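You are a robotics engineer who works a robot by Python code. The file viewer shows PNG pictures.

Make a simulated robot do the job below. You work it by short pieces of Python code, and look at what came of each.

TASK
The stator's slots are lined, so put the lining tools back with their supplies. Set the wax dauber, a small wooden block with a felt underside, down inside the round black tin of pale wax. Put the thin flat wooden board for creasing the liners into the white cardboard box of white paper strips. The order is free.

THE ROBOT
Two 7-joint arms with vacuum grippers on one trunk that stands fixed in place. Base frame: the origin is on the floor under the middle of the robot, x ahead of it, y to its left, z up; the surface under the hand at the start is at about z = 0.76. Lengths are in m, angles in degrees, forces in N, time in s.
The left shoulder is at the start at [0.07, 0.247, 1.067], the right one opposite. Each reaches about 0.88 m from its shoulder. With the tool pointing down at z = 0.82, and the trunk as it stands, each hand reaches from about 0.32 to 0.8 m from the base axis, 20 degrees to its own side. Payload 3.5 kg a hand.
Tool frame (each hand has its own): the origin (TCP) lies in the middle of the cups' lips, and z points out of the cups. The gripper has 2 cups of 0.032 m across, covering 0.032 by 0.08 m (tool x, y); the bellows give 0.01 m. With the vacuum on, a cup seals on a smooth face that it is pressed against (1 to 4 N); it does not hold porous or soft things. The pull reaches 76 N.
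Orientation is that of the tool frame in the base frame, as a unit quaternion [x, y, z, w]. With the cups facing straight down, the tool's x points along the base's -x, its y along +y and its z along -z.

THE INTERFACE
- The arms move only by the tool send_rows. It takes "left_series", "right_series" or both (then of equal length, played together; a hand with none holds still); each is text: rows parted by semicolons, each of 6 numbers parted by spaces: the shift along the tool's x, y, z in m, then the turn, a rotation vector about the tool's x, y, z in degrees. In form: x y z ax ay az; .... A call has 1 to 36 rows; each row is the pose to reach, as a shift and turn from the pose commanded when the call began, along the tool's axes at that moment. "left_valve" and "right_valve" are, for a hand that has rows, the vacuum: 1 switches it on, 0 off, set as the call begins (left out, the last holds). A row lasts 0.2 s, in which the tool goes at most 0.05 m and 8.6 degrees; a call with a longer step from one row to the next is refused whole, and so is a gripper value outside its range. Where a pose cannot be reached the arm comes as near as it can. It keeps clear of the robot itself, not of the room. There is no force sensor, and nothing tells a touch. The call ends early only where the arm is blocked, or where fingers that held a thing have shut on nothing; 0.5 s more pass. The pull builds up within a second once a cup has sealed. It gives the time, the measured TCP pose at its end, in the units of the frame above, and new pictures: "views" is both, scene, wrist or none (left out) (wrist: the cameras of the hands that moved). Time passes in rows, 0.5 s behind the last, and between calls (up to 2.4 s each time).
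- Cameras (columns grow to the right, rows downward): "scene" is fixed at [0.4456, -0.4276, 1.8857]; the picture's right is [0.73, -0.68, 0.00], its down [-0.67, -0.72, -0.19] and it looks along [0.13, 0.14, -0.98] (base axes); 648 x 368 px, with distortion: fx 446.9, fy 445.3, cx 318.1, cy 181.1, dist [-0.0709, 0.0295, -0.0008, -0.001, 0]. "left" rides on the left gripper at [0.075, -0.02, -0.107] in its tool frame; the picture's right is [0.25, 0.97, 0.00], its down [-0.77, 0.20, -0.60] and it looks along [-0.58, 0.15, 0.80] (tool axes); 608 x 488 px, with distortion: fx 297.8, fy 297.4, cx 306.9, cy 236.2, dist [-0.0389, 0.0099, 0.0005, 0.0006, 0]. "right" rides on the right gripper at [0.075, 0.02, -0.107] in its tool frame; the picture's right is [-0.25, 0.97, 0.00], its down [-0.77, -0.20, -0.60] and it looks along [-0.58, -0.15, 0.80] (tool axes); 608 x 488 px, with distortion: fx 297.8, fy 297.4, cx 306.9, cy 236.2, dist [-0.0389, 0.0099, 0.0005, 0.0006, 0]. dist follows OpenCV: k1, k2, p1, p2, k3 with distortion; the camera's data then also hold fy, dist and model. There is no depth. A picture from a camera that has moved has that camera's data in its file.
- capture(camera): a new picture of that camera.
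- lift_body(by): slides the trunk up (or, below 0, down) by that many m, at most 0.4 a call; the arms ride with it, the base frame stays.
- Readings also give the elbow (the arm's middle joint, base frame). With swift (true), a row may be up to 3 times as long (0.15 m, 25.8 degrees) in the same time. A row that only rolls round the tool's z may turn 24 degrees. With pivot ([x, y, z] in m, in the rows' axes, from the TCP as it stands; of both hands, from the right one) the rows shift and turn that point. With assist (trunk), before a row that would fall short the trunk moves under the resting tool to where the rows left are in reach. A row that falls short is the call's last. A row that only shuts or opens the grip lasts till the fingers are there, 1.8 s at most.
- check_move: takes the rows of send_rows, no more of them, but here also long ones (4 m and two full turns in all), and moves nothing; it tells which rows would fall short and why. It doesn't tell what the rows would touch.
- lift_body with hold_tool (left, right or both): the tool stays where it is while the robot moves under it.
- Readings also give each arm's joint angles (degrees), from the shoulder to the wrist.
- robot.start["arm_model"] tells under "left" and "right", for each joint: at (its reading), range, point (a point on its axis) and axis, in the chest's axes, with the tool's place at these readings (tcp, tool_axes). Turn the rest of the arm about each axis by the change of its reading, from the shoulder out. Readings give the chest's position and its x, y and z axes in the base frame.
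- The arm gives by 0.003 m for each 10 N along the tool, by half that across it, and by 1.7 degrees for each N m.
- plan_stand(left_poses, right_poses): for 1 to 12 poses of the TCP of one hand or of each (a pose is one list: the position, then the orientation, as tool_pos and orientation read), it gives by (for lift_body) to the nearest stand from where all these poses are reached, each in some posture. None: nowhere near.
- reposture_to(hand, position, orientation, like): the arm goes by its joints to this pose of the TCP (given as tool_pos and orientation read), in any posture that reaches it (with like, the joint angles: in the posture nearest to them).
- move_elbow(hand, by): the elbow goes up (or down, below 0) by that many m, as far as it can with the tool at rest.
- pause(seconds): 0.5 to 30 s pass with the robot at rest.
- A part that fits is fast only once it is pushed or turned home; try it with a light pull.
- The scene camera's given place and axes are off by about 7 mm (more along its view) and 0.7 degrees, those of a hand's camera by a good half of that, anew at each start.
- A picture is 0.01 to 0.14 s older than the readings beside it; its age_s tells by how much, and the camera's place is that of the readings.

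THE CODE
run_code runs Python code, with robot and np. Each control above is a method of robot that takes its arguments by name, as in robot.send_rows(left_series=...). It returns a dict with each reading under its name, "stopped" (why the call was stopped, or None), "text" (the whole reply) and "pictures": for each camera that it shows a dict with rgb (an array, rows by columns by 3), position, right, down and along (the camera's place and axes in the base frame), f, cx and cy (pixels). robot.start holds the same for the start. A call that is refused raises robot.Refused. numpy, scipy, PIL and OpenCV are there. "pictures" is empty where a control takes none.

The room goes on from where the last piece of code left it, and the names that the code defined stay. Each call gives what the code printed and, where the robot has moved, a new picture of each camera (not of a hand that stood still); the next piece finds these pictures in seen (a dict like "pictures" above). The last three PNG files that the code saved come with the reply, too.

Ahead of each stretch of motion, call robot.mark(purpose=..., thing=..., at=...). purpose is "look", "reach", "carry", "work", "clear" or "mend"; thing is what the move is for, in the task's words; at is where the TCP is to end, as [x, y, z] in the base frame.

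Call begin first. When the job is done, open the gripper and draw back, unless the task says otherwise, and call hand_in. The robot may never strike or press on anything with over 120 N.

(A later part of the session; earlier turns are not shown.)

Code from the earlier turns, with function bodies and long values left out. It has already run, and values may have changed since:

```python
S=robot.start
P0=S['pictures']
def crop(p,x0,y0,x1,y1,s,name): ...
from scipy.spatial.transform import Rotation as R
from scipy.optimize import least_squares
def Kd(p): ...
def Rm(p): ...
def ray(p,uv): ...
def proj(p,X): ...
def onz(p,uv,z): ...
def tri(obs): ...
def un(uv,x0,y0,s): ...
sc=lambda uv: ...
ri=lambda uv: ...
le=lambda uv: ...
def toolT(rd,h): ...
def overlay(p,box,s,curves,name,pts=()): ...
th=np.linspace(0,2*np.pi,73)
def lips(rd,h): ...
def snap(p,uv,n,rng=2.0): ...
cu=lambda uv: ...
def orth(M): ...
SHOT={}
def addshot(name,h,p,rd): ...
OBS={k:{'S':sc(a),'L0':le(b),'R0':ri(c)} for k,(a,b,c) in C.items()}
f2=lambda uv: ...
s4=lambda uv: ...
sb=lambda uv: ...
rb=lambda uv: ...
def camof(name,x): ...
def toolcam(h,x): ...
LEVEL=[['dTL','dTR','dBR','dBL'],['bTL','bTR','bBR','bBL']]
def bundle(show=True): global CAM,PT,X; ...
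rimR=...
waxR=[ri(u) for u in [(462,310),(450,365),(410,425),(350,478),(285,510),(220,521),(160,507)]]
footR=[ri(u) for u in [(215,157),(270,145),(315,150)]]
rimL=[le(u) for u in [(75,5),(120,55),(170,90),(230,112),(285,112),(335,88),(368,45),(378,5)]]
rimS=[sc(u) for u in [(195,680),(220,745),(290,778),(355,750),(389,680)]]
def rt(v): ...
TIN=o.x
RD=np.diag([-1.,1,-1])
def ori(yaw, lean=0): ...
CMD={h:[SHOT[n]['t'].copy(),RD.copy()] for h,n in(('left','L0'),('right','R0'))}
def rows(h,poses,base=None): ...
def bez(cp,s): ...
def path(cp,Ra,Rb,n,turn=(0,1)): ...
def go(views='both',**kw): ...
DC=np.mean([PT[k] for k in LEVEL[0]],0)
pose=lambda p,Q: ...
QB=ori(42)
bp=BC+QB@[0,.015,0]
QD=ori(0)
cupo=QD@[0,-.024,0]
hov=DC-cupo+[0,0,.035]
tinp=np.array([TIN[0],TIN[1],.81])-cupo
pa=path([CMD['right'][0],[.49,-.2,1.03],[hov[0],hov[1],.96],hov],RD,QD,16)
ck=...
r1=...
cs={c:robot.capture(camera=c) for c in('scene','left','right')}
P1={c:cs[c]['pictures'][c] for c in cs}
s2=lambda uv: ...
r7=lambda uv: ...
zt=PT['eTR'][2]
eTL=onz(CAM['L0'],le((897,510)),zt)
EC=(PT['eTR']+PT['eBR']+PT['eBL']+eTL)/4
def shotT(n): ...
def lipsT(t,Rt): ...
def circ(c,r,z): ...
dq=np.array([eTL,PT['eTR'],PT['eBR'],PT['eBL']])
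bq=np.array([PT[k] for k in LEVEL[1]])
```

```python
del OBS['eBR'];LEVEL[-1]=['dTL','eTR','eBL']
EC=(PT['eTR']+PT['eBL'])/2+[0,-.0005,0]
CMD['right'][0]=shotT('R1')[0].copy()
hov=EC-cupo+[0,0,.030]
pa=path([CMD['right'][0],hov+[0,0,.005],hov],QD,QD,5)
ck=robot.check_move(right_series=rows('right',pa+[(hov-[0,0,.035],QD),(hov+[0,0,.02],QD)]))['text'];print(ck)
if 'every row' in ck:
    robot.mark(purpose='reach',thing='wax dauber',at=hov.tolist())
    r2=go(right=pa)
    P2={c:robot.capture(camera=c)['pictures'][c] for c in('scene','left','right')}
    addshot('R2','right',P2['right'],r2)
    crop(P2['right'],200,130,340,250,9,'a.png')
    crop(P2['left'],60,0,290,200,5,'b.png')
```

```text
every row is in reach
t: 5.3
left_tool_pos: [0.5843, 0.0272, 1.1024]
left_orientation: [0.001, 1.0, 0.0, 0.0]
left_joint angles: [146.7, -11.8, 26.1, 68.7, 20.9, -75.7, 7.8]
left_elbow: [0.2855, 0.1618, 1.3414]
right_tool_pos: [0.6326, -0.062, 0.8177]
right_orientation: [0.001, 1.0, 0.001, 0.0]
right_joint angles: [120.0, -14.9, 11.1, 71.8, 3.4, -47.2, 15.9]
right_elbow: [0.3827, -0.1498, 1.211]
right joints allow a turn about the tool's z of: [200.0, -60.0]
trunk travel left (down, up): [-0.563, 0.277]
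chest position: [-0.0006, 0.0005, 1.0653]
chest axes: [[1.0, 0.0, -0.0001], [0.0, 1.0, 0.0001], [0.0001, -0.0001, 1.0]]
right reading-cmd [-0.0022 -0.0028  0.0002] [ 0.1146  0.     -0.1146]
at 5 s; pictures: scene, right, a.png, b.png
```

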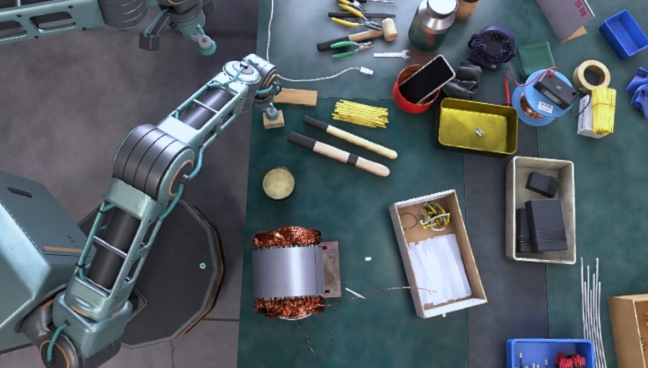

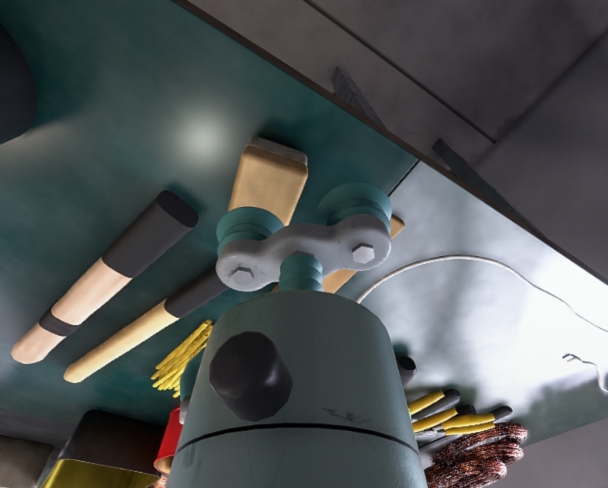

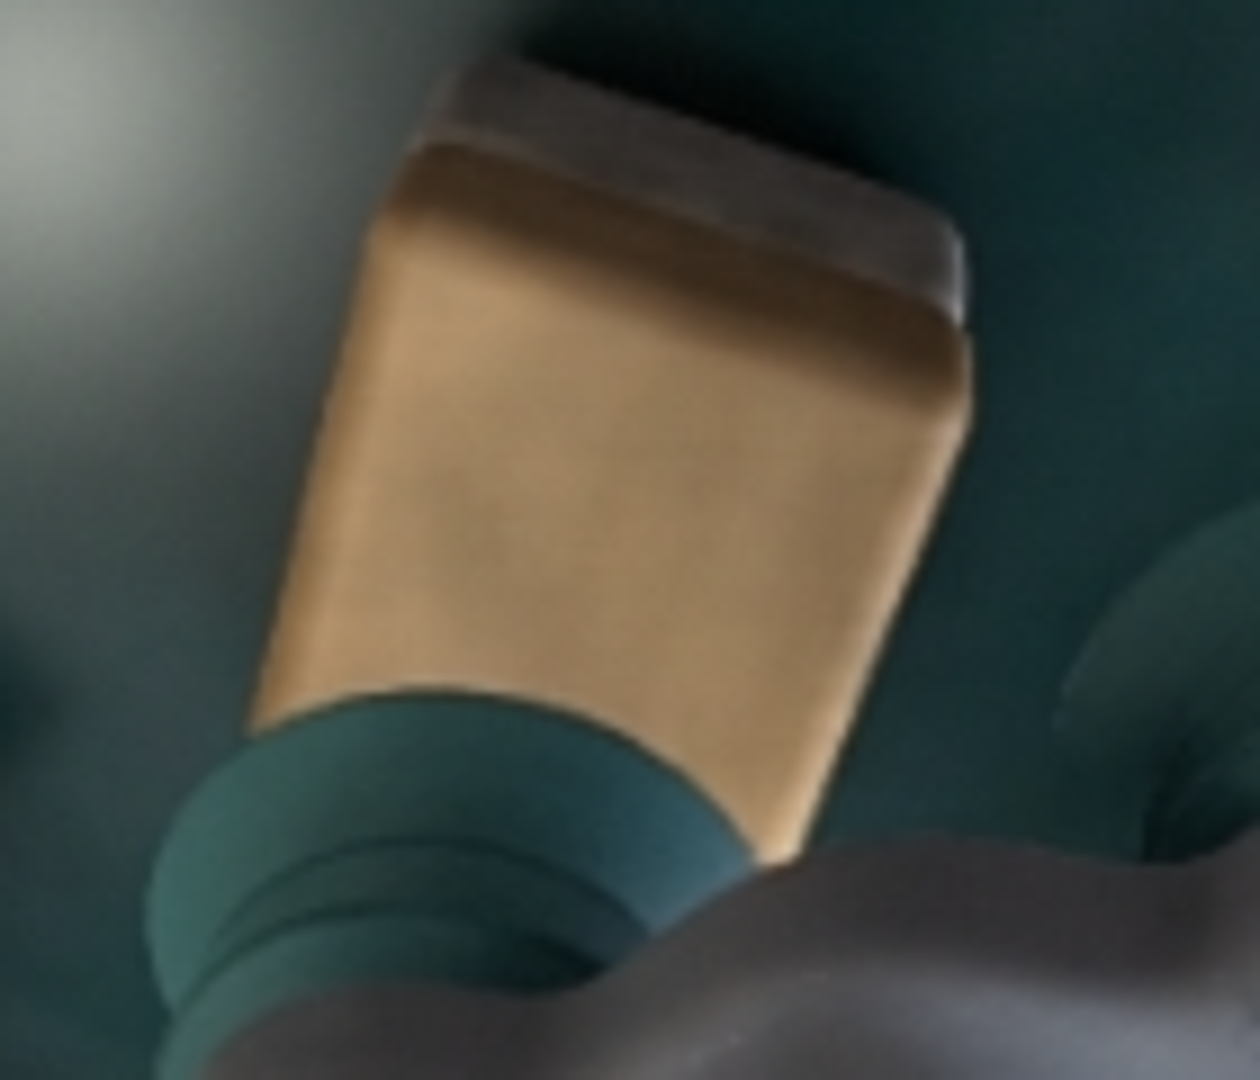

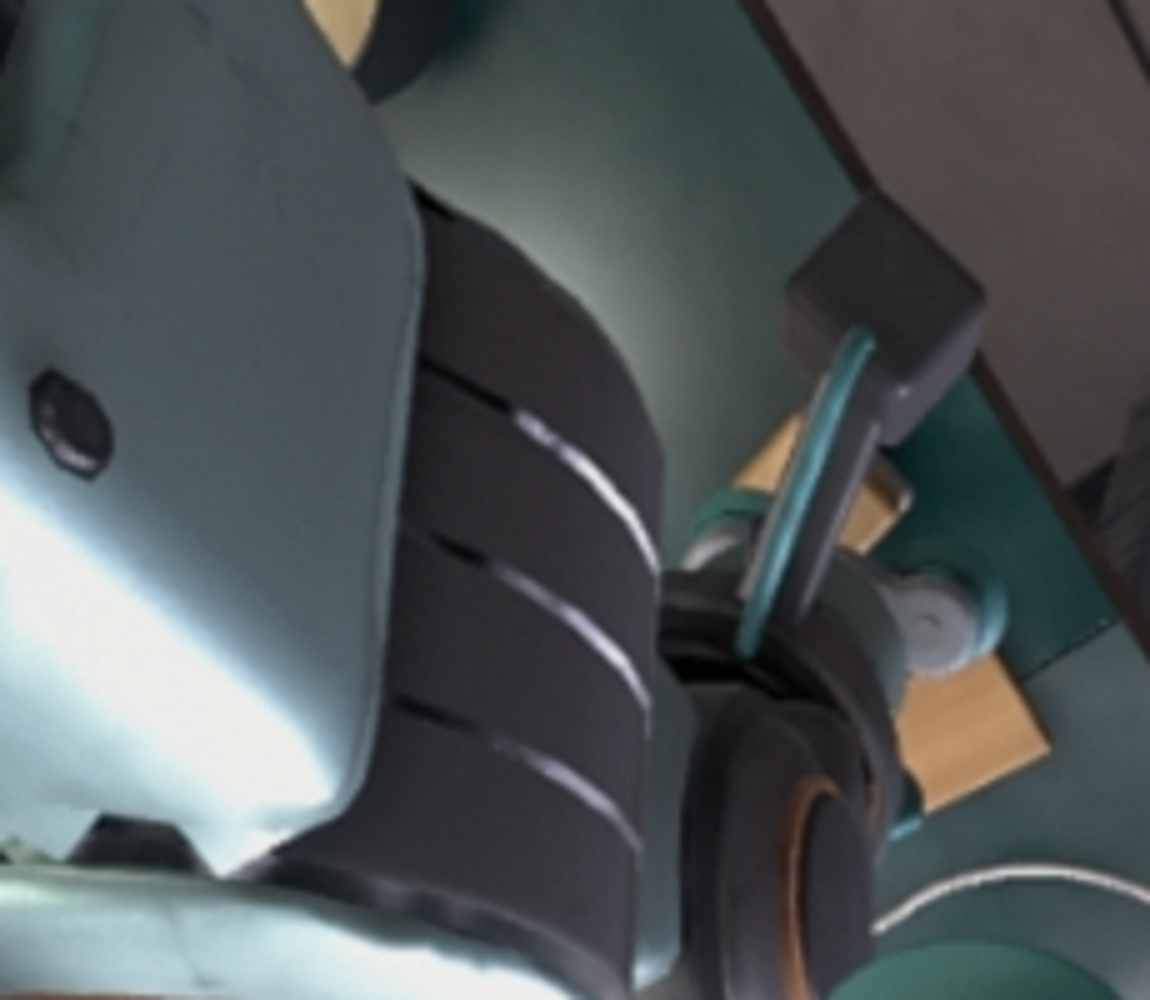

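```python
r9=lambda uv:un(uv,200,130,9)
def edgepts(p,a,b,n=8,rng=1.5):
    d=(b-a)/np.linalg.norm(b-a);nn=np.array([-d[1],d[0]])
    return [snap(p,a+(b-a)*s,nn,rng)[0] for s in np.linspace(0,1,n)]
eL=edgepts(P2['right'],r9((362,270)),r9((255,700)));eR=edgepts(P2['right'],r9((958,460)),r9((815,815)))
eN=edgepts(P2['right'],r9((440,228)),r9((890,400)));eF=edgepts(P2['right'],r9((540,65)),r9((900,188)))
tc=toolcam('right',X)
for dz in(.028,.031,.034):
    a=np.array([onz(tc,u,dz)[:2] for u in eL]);b=np.array([onz(tc,u,dz)[:2] for u in eR]);c=np.array([onz(tc,u,dz)[:2] for u in eN])
    d=(a[-1]-a[0])/np.linalg.norm(a[-1]-a[0])+(b[-1]-b[0])/np.linalg.norm(b[-1]-b[0]);d/=np.linalg.norm(d);n=np.array([-d[1],d[0]])
    cup=np.array([0,-.024])
    print(dz,d,n,'sides',((a-cup)@n).mean(),((b-cup)@n).mean(),'near end',((c-cup)@d).mean(),'foot',[(z,round(((np.array([onz(tc,u,dz+z)[:2] for u in eF])-cup)@d).mean(),4)) for z in(.024,.027,.03)])
AM=S['arm_model']
def fk(h,q):
    m=AM[h];T=np.eye(4);J=[]
    for i in range(7):
        Rr=R.from_rotvec(np.array(m['axis'][i])*np.radians(q[i]-m['at'][i])).as_matrix();p=np.array(m['point'][i])
        J.append(T[:3,:3]@p+T[:3,3]);A=np.eye(4);A[:3,:3]=Rr;A[:3,3]=p-Rr@p;T=T@A
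    return T[:3,:3]@m['tcp']+T[:3,3],np.array(J)
for r in(S,r1,r2):print(fk('right',r['right_joint angles'])[0]+[0,0,1.0665],r['right_tool_pos'])
print([SHOT[n]['t'] for n in('R0','R1','R2')],CMD['right'][0])
crop(P2['right'],340,130,470,250,9,'a.png')
crop(P2['scene'],240,75,310,140,15,'b.png')
```

```text
0.028 [-0.8228 -0.5684] [ 0.5684 -0.8228] sides 0.015032303402565183 -0.019086766588746782 near end -0.024500025061761625 foot [(0.024, np.float64(-0.0271)), (0.027, np.float64(-0.026)), (0.03, np.float64(-0.0249))]
0.031 [-0.8228 -0.5684] [ 0.5684 -0.8228] sides 0.015245398482750016 -0.01961645841596487 near end -0.02313948627031518 foot [(0.024, np.float64(-0.026)), (0.027, np.float64(-0.0249)), (0.03, np.float64(-0.0237))]
0.034 [-0.8228 -0.5684] [ 0.5684 -0.8228] sides 0.015458493562934848 -0.02014615024318296 near end -0.021778947478868743 foot [(0.024, np.float64(-0.0249)), (0.027, np.float64(-0.0237)), (0.03, np.float64(-0.0226))]
[ 0.3785 -0.4124  1.0257] [0.3785, -0.412, 1.0259]
[ 0.5581 -0.0881  0.8219] [0.5595, -0.088, 0.821]
[ 0.6332 -0.0618  0.8179] [0.6326, -0.062, 0.8177]
[array([ 0.3785, -0.4126,  1.0256]), array([ 0.5596, -0.0884,  0.8214]), array([ 0.6333, -0.0627,  0.8178])] [ 0.6348 -0.0592  0.8175]
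at 5 s; pictures: a.png, b.png
```

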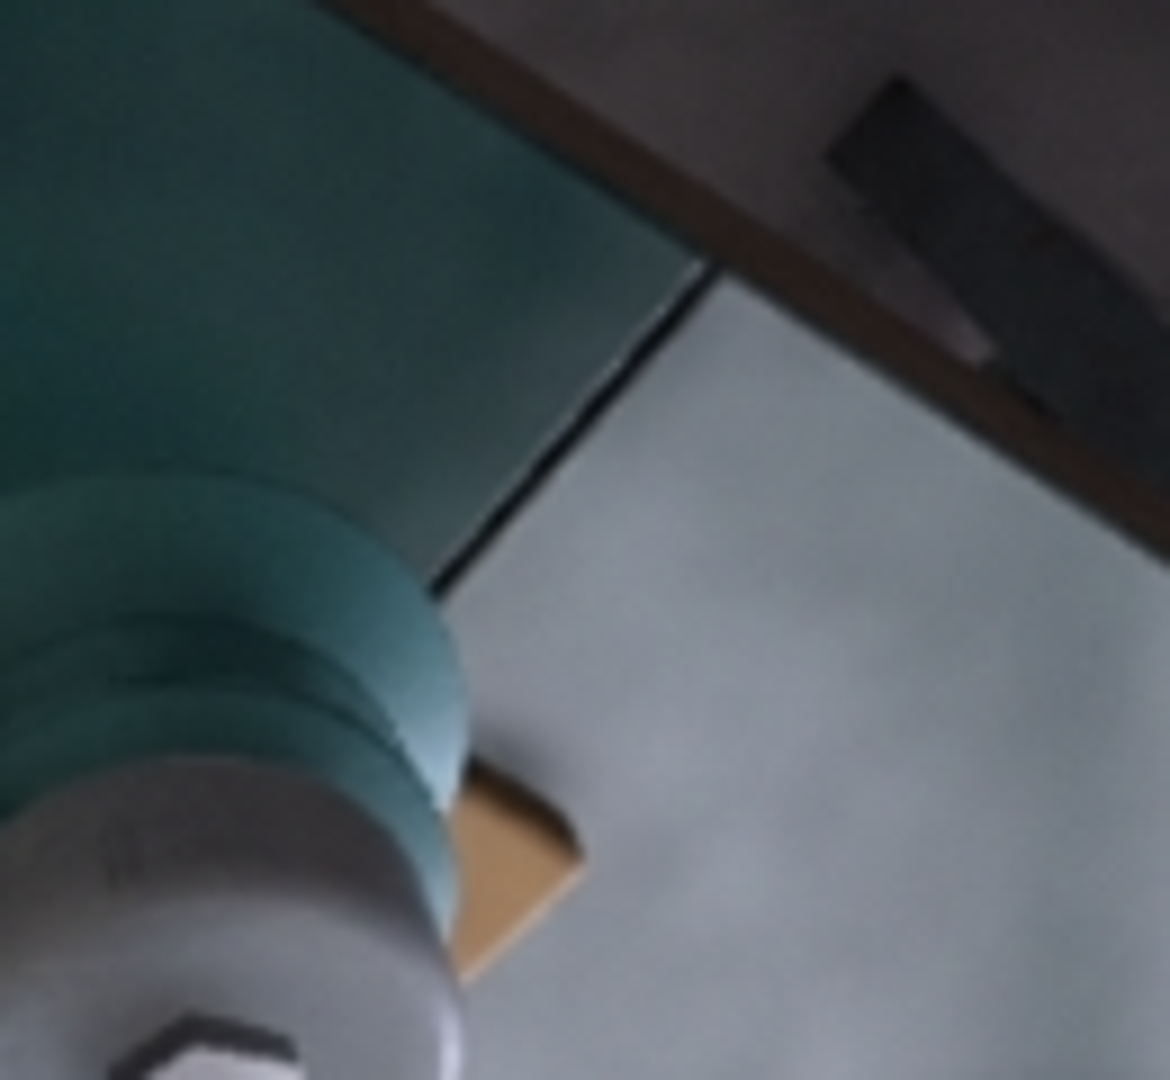

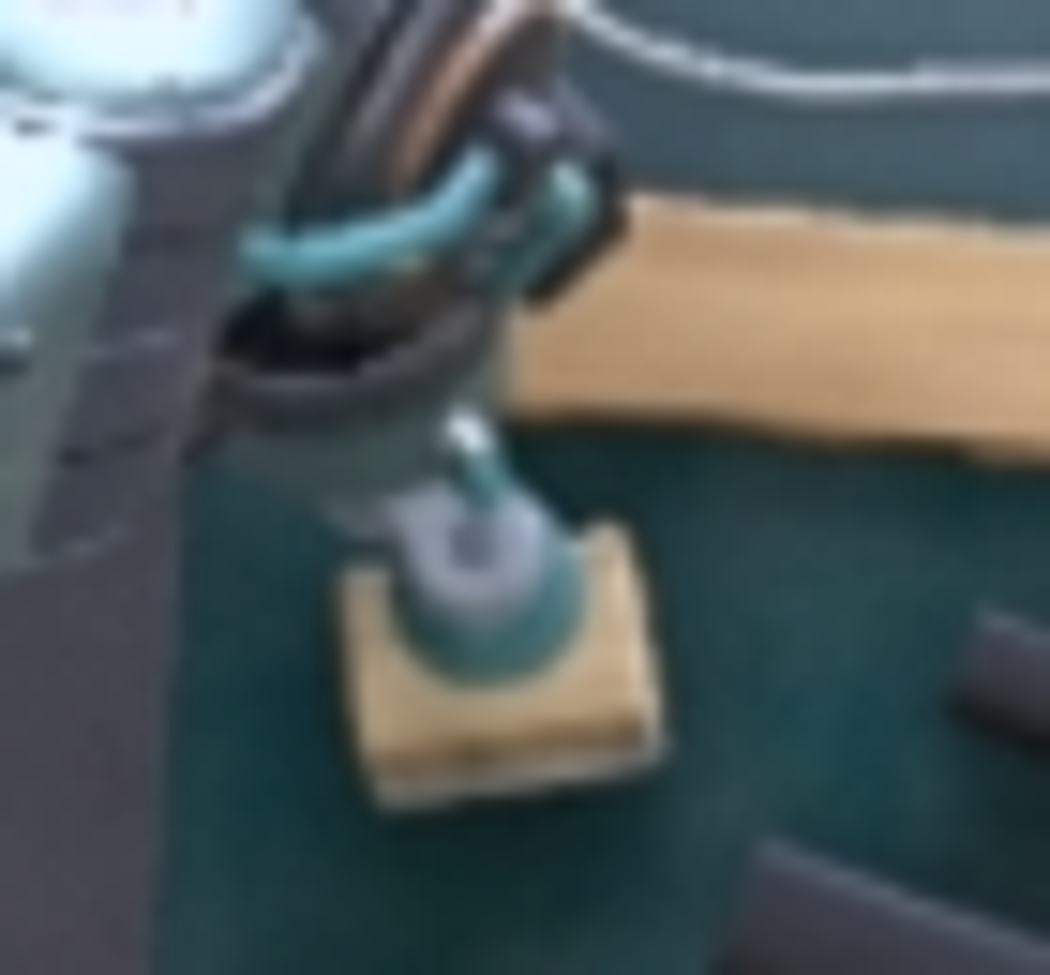

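```python
CMD['right'][0]=np.array([.6334,-.0620,.8177])
g=CMD['right'][0]+[.0023,.0013,0];g[2]=.7833
pa=path([CMD['right'][0],g+[0,0,.028],g+[0,0,.015],g],QD,QD,5)
robot.mark(purpose='reach',thing='wax dauber',at=g.tolist())
r3=go(right=pa,right_valve=1)
P3={c:robot.capture(camera=c)['pictures'][c] for c in('scene','right')}
crop(P3['right'],180,160,340,300,8,'a.png')
crop(P3['scene'],240,75,310,140,15,'b.png')
```

```text
t: 6.6
left_tool_pos: [0.5823, 0.0271, 1.1025]
left_orientation: [0.001, 1.0, 0.0, 0.001]
left_joint angles: [146.7, -11.8, 26.1, 68.7, 20.9, -75.6, 7.8]
left_elbow: [0.2855, 0.1618, 1.3414]
right_tool_pos: [0.6368, -0.0596, 0.7901]
right_orientation: [0.0, 1.0, -0.013, 0.002]
right_joint angles: [115.8, -16.5, 9.6, 68.6, 4.5, -46.5, 15.8]
right_elbow: [0.3911, -0.1399, 1.1879]
right joints allow a turn about the tool's z of: [210.0, -60.0]
trunk travel left (down, up): [-0.563, 0.277]
chest position: [-0.0011, 0.0004, 1.0657]
chest axes: [[1.0, 0.0001, 0.0012], [-0.0001, 1.0, -0.0002], [-0.0012, 0.0002, 1.0]]
right reading-cmd [0.0011 0.0011 0.0068] [-1.4896 -0.2292  0.    ]
at 7 s; pictures: scene, right, a.png, b.png
```

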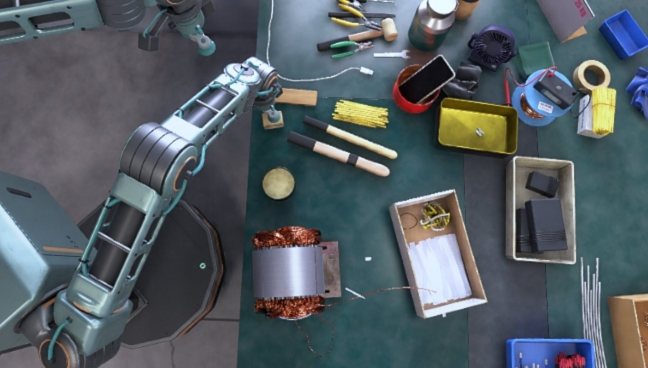

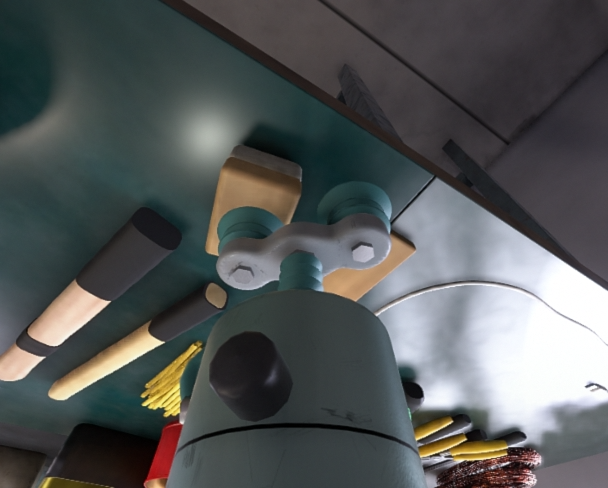

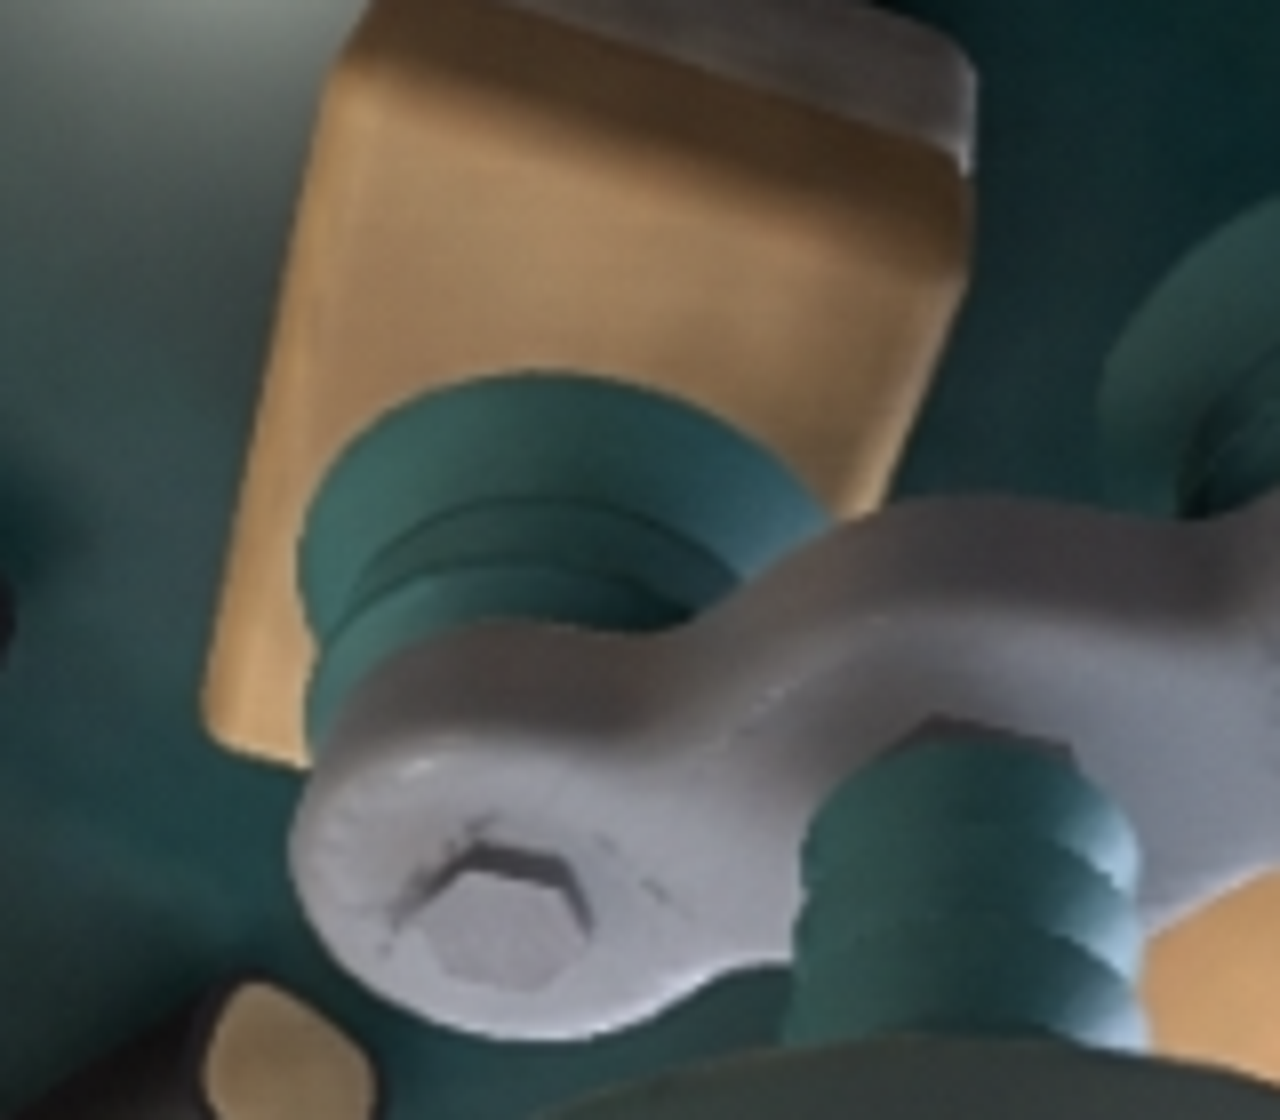

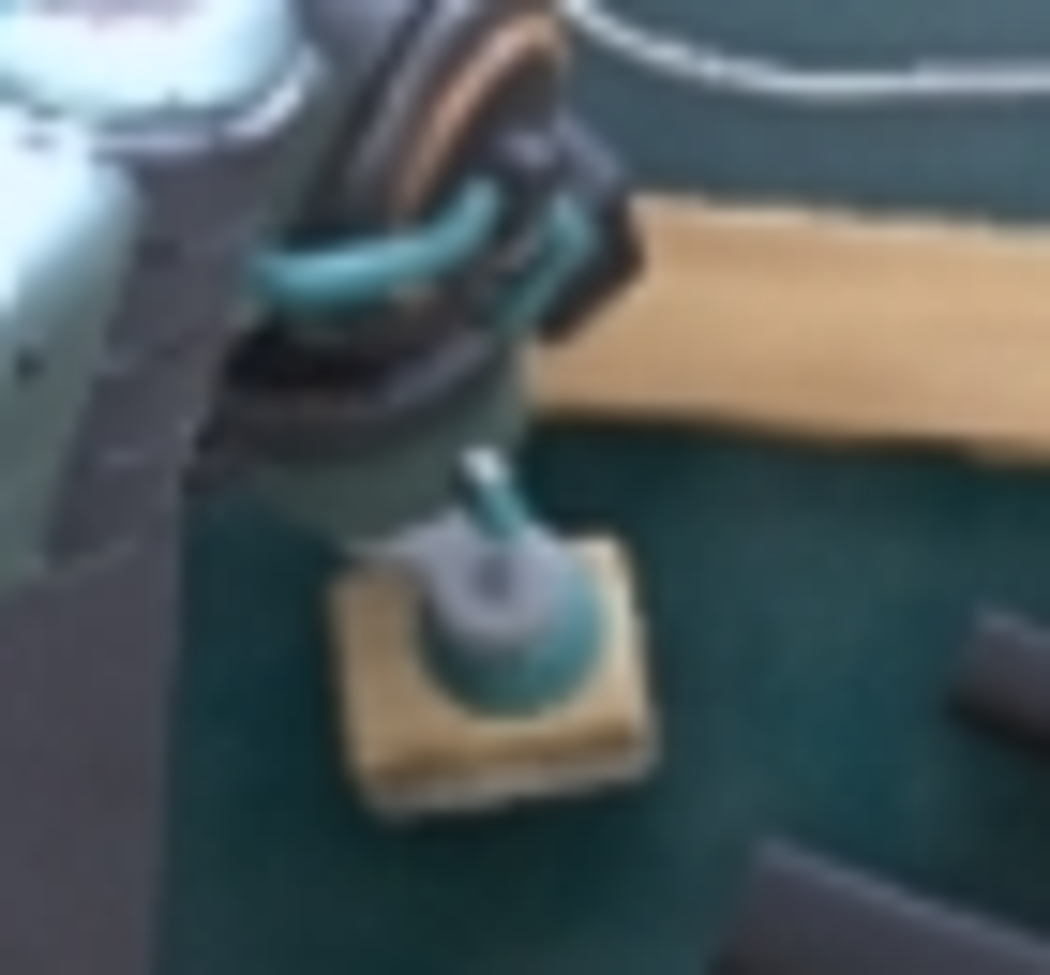

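```python
addshot('R3','right',P3['right'],r3)
r8=lambda uv:un(uv,180,160,8)
def dmeas(p,L,Rr,N,dzs):
    eL=edgepts(p,*L);eR=edgepts(p,*Rr);eN=edgepts(p,*N)
    for dz in dzs:
        a=np.array([onz(tc,u,dz)[:2] for u in eL]);b=np.array([onz(tc,u,dz)[:2] for u in eR]);c=np.array([onz(tc,u,dz)[:2] for u in eN])
        d=(a[-1]-a[0])/np.linalg.norm(a[-1]-a[0])+(b[-1]-b[0])/np.linalg.norm(b[-1]-b[0]);d/=np.linalg.norm(d);n=np.array([-d[1],d[0]])
        print(dz,d,'sides',((a-cup)@n).mean().round(4),((b-cup)@n).mean().round(4),'near end',((c-cup)@d).mean().round(4),'far',((onz(tc,r8((280,764)),dz)[:2]-cup)@d).round(4))
dmeas(P3['right'],(r8((320,110)),r8((207,670))),(r8((960,305)),r8((895,475))),(r8((400,72)),r8((880,265))),(0,.002,.004,.006))
r9b=lambda uv:un(uv,340,130,9)
OBS['seam']['R2']=r9b((718,268));OBS['bTL']['R2']=r9b((587,860))
bundle()
crop(P3['right'],340,150,470,280,8,'a.png')
crop(P3['right'],190,130,320,270,8,'b.png')
```

```text
0 [-0.8227 -0.5685] sides 0.0193 -0.0144 near end -0.0292 far 0.0174
0.002 [-0.8227 -0.5685] sides 0.0196 -0.0147 near end -0.0282 far 0.0193
0.004 [-0.8227 -0.5685] sides 0.0198 -0.0151 near end -0.0271 far 0.0212
0.006 [-0.8227 -0.5685] sides 0.0201 -0.0154 near end -0.0261 far 0.0231
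cost 82.3670064156047 116
S [ 0.0039  0.0049 -0.0203] [-0.7067 -0.4302 -0.444 ]
Lm [ 0.0014 -0.0019 -0.0015] [-0.3096 -0.0029 -0.0587]
Rm [-0.0005  0.0012 -0.0029] [-0.4156 -0.2406 -0.1879]
L0 [ 0.0001 -0.0003 -0.0001] [-0.0069 -0.0007  0.0162]
R0 [-0.0002  0.      0.0001] [-0.0048  0.004   0.0163]
R1 [ 0.     -0.0001 -0.    ] [-0.0021 -0.0035 -0.0017]
R2 [0.0001 0.0003 0.    ] [ 0.0097 -0.0012  0.0055]
R3 [-0.  0. -0.] [-0. -0.  0.]
dTL [ 0.55   -0.0875  0.7884] [0.001  0.0007 0.0015] {'S': [0.1, 0.1], 'L0': [-0.8, 0.5], 'R0': [0.6, -0.7]}
dTR [ 0.5868 -0.1196  0.7887] [0.0011 0.0007 0.0015] {'S': [-0.0, 0.0], 'L0': [0.1, 0.1], 'R0': [-0.2, -0.2]}
dBR [ 0.5658 -0.1446  0.7887] [0.0011 0.0007 0.0015] {'S': [0.5, -0.4], 'L0': [0.3, -0.3], 'R0': [-0.3, -0.1]}
dBL [ 0.5286 -0.1136  0.7885] [0.001  0.0007 0.0015] {'S': [0.4, -0.2], 'L0': [0.1, -0.3], 'R0': [0.1, 0.3]}
bTL [ 0.6855 -0.0052  0.7666] [0.0016 0.0006 0.0019] {'S': [0.2, 0.6], 'L0': [-0.6, -0.1], 'R0': [-0.2, 0.4], 'R1': [0.3, 0.1], 'R2': [0.2, -0.2]}
bTR [ 0.7716 -0.1007  0.7666] [0.002  0.0008 0.0019] {'S': [-0.5, 0.2], 'L0': [-0.2, 0.2], 'R0': [-0.0, 0.1]}
bBR [ 0.7422 -0.1267  0.7667] [0.0019 0.0008 0.0019] {'S': [-0.5, -0.1], 'L0': [-0.1, 0.2], 'R0': [-0.2, -0.0]}
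bBL [ 0.6565 -0.0306  0.7668] [0.0015 0.0006 0.0019] {'S': [0.2, -0.0], 'L0': [-0.0, 0.4], 'R0': [0.0, -0.2], 'R1': [-0.1, -0.2]}
usb [ 0.9169 -0.1635  0.7609] [0.0034 0.0013 0.003 ] {'S': [0.2, 0.3], 'L0': [0.4, -0.4], 'R0': [0.0, 0.6]}
wr [ 0.9565 -0.1278  0.7612] [0.0038 0.0013 0.0031] {'S': [-0.1, -0.2], 'L0': [-0.2, -0.0], 'R0': [-0.0, -0.1]}
seam [0.6446 0.0078 0.7593] [0.0013 0.0007 0.002 ] {'S': [-0.1, -0.2], 'L0': [0.7, -0.6], 'R1': [-0.3, 0.1], 'R2': [0.0, 0.2]}
xBL [ 0.5557 -0.6798  0.8333] [0.0021 0.0027 0.0024] {'S': [-0.1, -0.1], 'R0': [-0.1, -0.0]}
xBR [ 0.6859 -0.7559  0.831 ] [0.0027 0.003  0.0025] {'S': [0.0, 0.2], 'R0': [0.1, 0.0]}
xBLlow [ 0.555  -0.6794  0.7592] [0.0021 0.0027 0.0024] {'S': [0.1, -0.2], 'R0': [-0.1, -0.0]}
screw [ 1.0058 -0.4721  0.7632] [0.0044 0.003  0.004 ] {'S': [0.0, -0.2], 'L0': [-0.0, -0.1]}
tip1 [ 0.7492 -0.388   0.7703] [0.003  0.0023 0.0034] {'S': [-0.7, 1.9], 'L0': [0.6, 0.2], 'R0': [-0.1, 1.2]}
tip2 [ 0.7966 -0.3702  0.7694] [0.0034 0.0023 0.0036] {'S': [0.0, 1.2], 'L0': [0.7, -0.3], 'R0': [0.1, 1.2]}
eTR [ 0.6637 -0.0829  0.7884] [0.0015 0.0008 0.0016] {'S': [0.1, 0.2], 'L0': [0.1, 0.0]}
eBL [ 0.6046 -0.0834  0.7883] [0.0012 0.0008 0.0016] {'S': [-0.1, -0.3], 'L0': [-0.1, -0.1]}
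at 7 s; pictures: a.png, b.png
```

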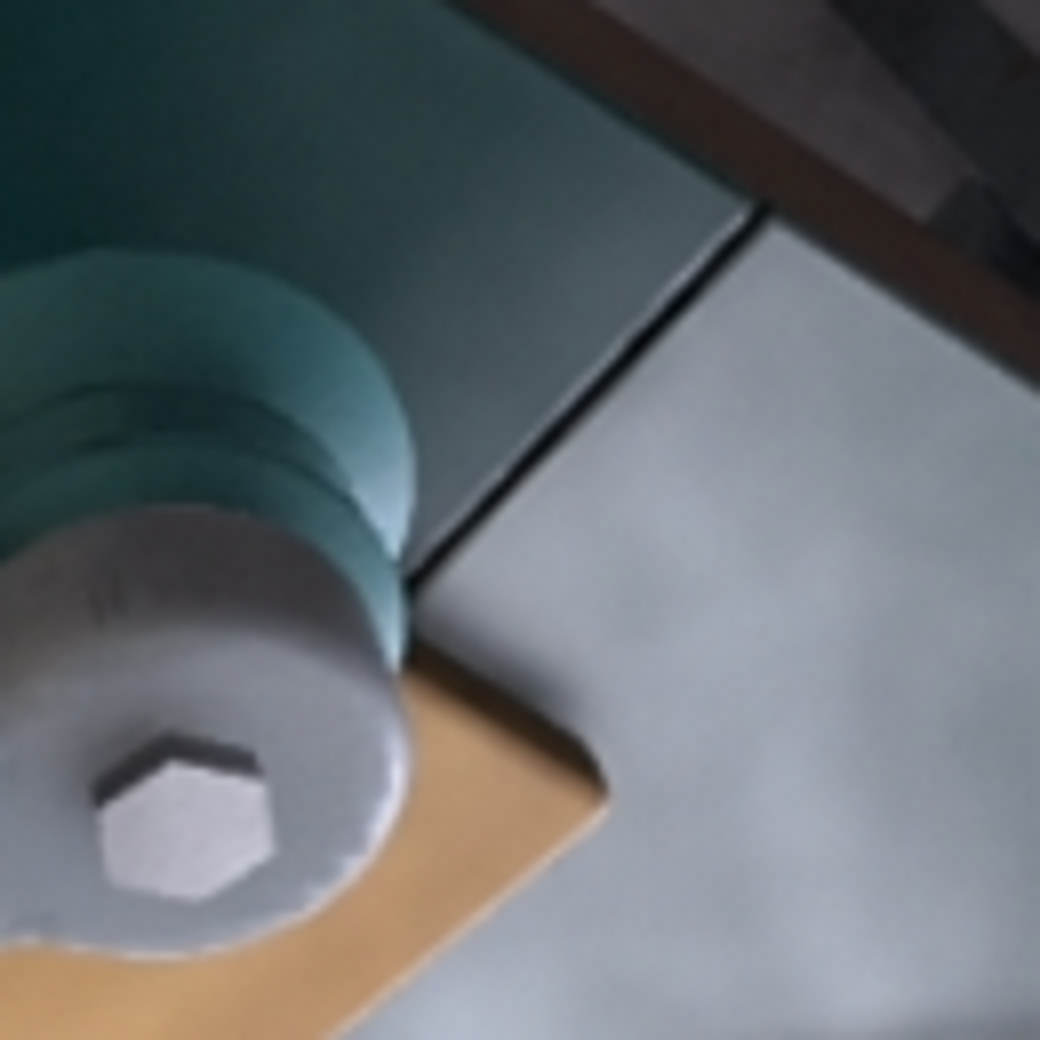

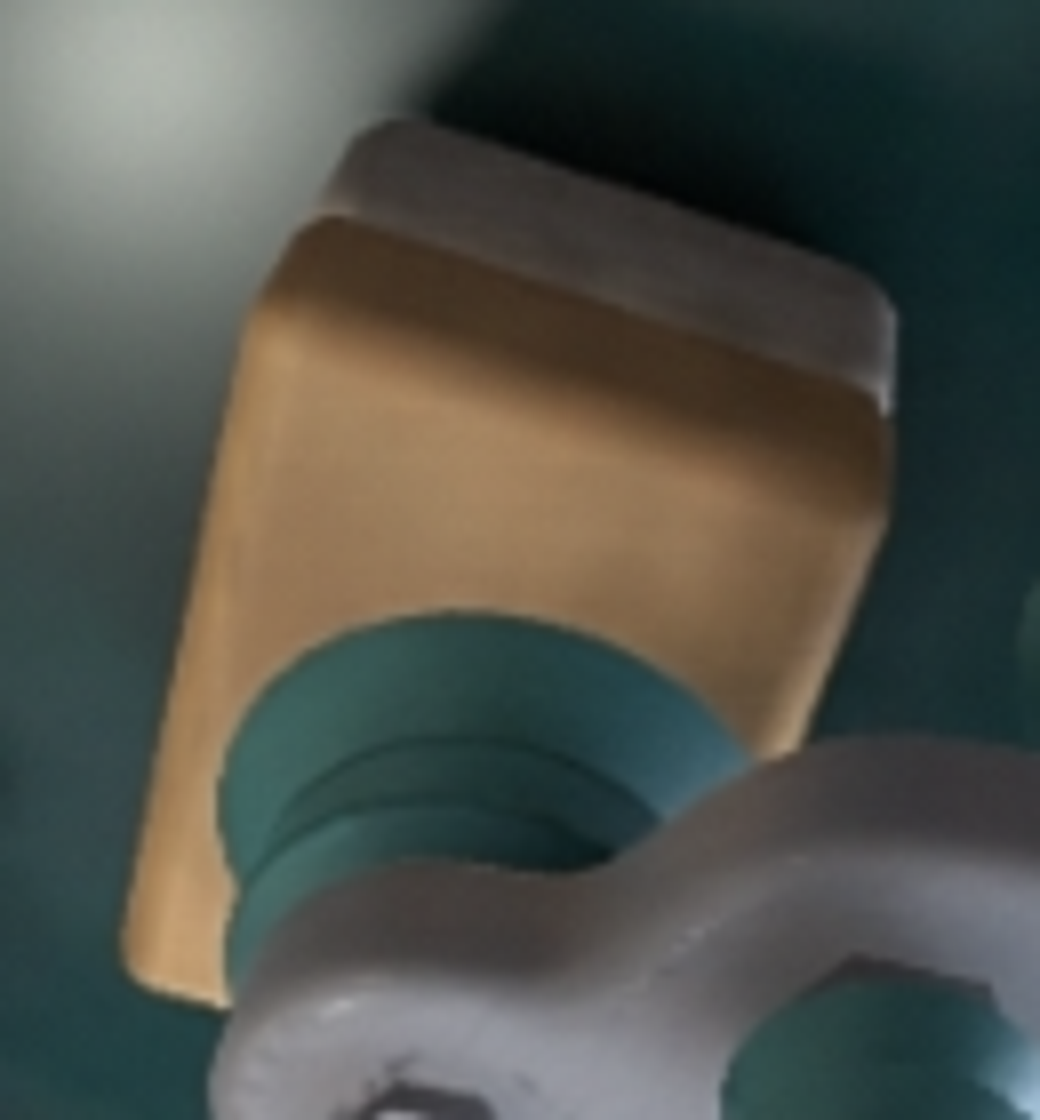

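```python
g2=CMD['right'][0].copy();g2[2]=.812
robot.mark(purpose='carry',thing='wax dauber',at=g2.tolist())
r4=go(right=path([CMD['right'][0],g2],QD,QD,5))
P4={c:robot.capture(camera=c)['pictures'][c] for c in('scene','right')}
crop(P4['right'],190,130,320,270,8,'b.png')
```

```text
t: 7.9
left_tool_pos: [0.5832, 0.0271, 1.1025]
left_orientation: [0.001, 1.0, 0.0, 0.0]
left_joint angles: [146.7, -11.8, 26.1, 68.6, 20.9, -75.7, 7.8]
left_elbow: [0.2855, 0.1618, 1.3414]
right_tool_pos: [0.6381, -0.0589, 0.8127]
right_orientation: [-0.001, 1.0, -0.003, -0.001]
right_joint angles: [118.6, -15.5, 10.7, 69.9, 3.7, -47.7, 15.8]
right_elbow: [0.3863, -0.1466, 1.2063]
right joints allow a turn about the tool's z of: [210.0, -60.0]
trunk travel left (down, up): [-0.563, 0.277]
chest position: [-0.0006, 0.0012, 1.0661]
chest axes: [[1.0, -0.0001, 0.0], [0.0001, 1.0, 0.0], [0.0, 0.0, 1.0]]
right reading-cmd [0.0024 0.0018 0.0007] [-0.3438  0.1146  0.1146]
at 8 s; pictures: scene, right, b.png
```

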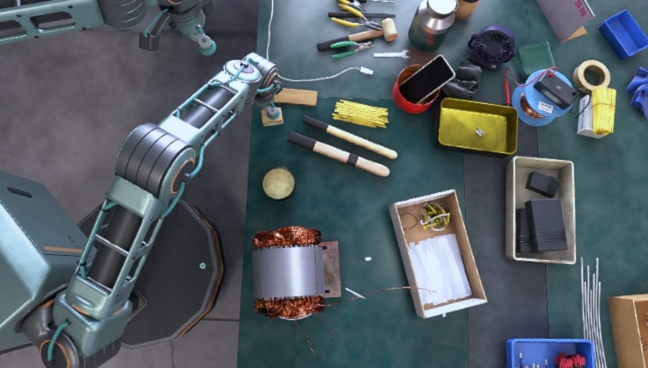

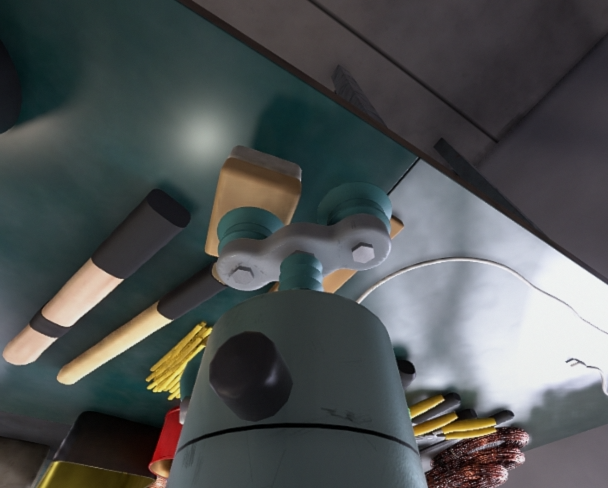

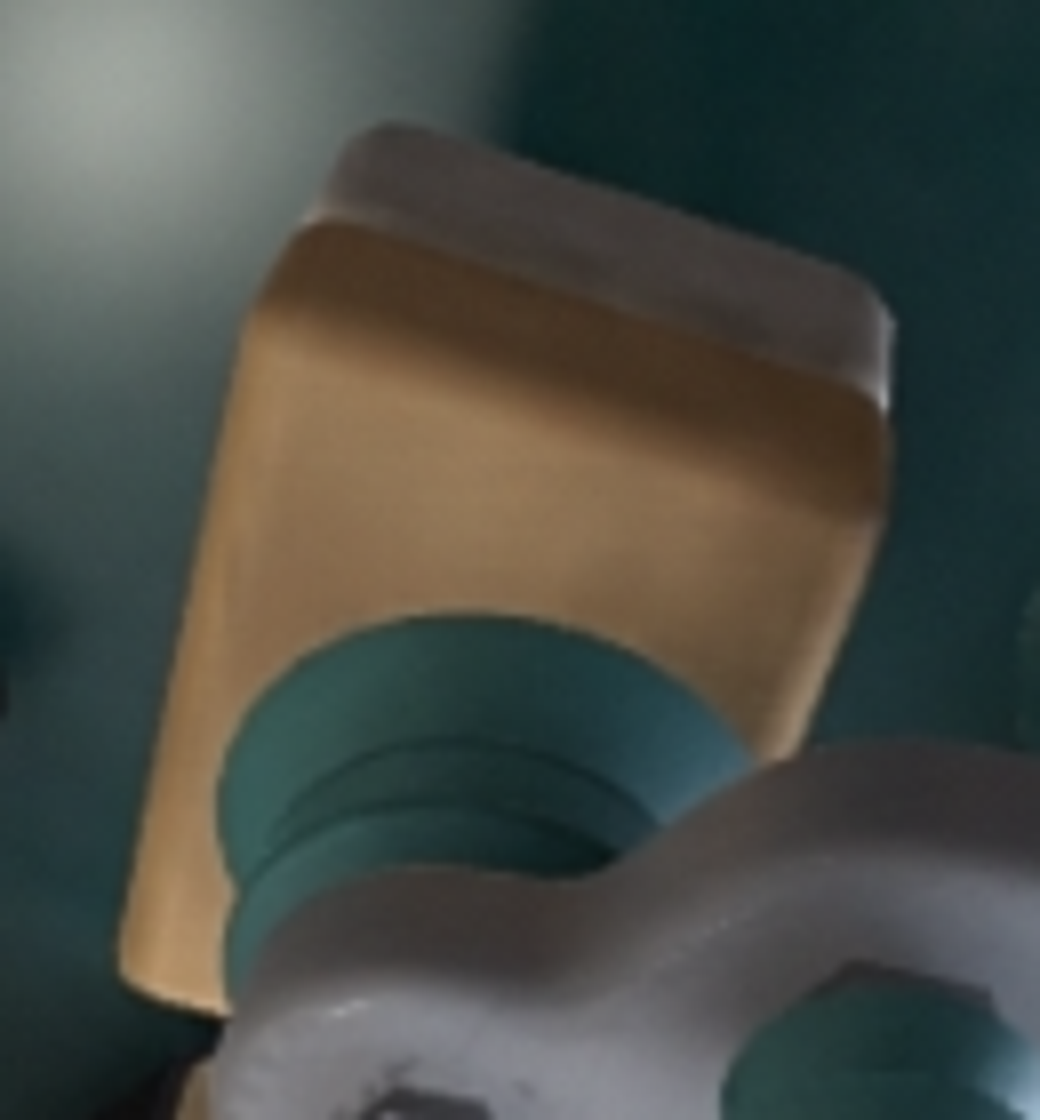

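```python
r3x=lambda uv:un(uv,0,90,3)
rim1=[r3x(u) for u in[(50,137),(130,148),(210,182),(290,240),(350,305),(388,380),(392,440),(350,497),(270,517),(180,505),(90,470),(20,425)]]
wax1=[r3x(u) for u in[(10,320),(60,373),(130,428),(200,463),(280,479),(340,472)]]
foot1=[r3x(u) for u in[(210,68),(300,88),(400,158),(462,240),(479,310)]]
def rt(v):
    cx,cy,r,zr,zw,zf=v;c=np.array([cx,cy]);D=lambda n,u,z:np.linalg.norm(onz(CAM[n],u,z)[:2]-c)
    e=[D(n,u,zr)-r for n,us in(('R0',rimR),('L0',rimL),('S',rimS),('R1',rim1)) for u in us]
    e+=[D(n,u,zw)-(r-.0007) for n,us in(('R0',waxR),('R1',wax1)) for u in us]
    e+=[D(n,u,zf)-(r+.0005) for n,us in(('R0',footR),('R1',foot1)) for u in us]
    return np.array(e)*1000
o=least_squares(rt,TIN,x_scale=.001);TIN=o.x;print('tin',TIN,o.fun.std())
doff=QD@[.0054,-.0233,0]
th_=np.array([TIN[0],TIN[1],TIN[3]+.030+.014])-doff
c0=CMD['right'][0]
pa=path([c0,c0+[-.005,-.005,.055],th_+[.01,.012,.03],th_],QD,QD,9)
for p,_ in pa:print(p)
robot.mark(purpose='carry',thing='wax dauber',at=th_.tolist())
r5=go(right=pa)
P5={c:robot.capture(camera=c)['pictures'][c] for c in('scene','right')}
addshot('R5','right',P5['right'],r5);bundle(False)
overlay(P5['right'],(130,70,400,310),4,[proj(CAM['R5'],circ(TIN,TIN[2],z)) for z in TIN[3:]],'a.png')
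crop(P5['scene'],240,145,320,215,14,'b.png')
```

```text
tin [ 0.5309 -0.2184  0.0396  0.7964  0.7847  0.7589] 0.6029583248938546
[ 0.6347 -0.0619  0.8185]
[ 0.6277 -0.071   0.8347]
[ 0.6121 -0.0922  0.8492]
[ 0.5948 -0.1158  0.8566]
[ 0.5771 -0.1401  0.8592]
[ 0.5593 -0.1644  0.8575]
[ 0.5455 -0.1831  0.8517]
[ 0.5381 -0.1928  0.8442]
[ 0.5363 -0.1951  0.8404]
t: 10.0
left_tool_pos: [0.5834, 0.0271, 1.1023]
left_orientation: [0.001, 1.0, 0.0, 0.0]
left_joint angles: [146.7, -11.8, 26.1, 68.6, 20.9, -75.7, 7.8]
left_elbow: [0.2855, 0.1618, 1.3414]
right_tool_pos: [0.5363, -0.1952, 0.8411]
right_orientation: [-0.001, 1.0, -0.001, 0.002]
right_joint angles: [136.1, -4.4, 4.7, 105.0, 0.3, -30.8, 6.2]
right_elbow: [0.3395, -0.22, 1.3029]
right joints allow a turn about the tool's z of: [190.0, -110.0]
trunk travel left (down, up): [-0.563, 0.277]
chest position: [-0.0005, 0.0011, 1.0661]
chest axes: [[1.0, 0.0, -0.0001], [0.0, 1.0, 0.0], [0.0001, 0.0, 1.0]]
right reading-cmd [-0.     -0.0001  0.0007] [-0.1146 -0.2292  0.1146]
at 10 s; pictures: scene, right, a.png, b.png
```

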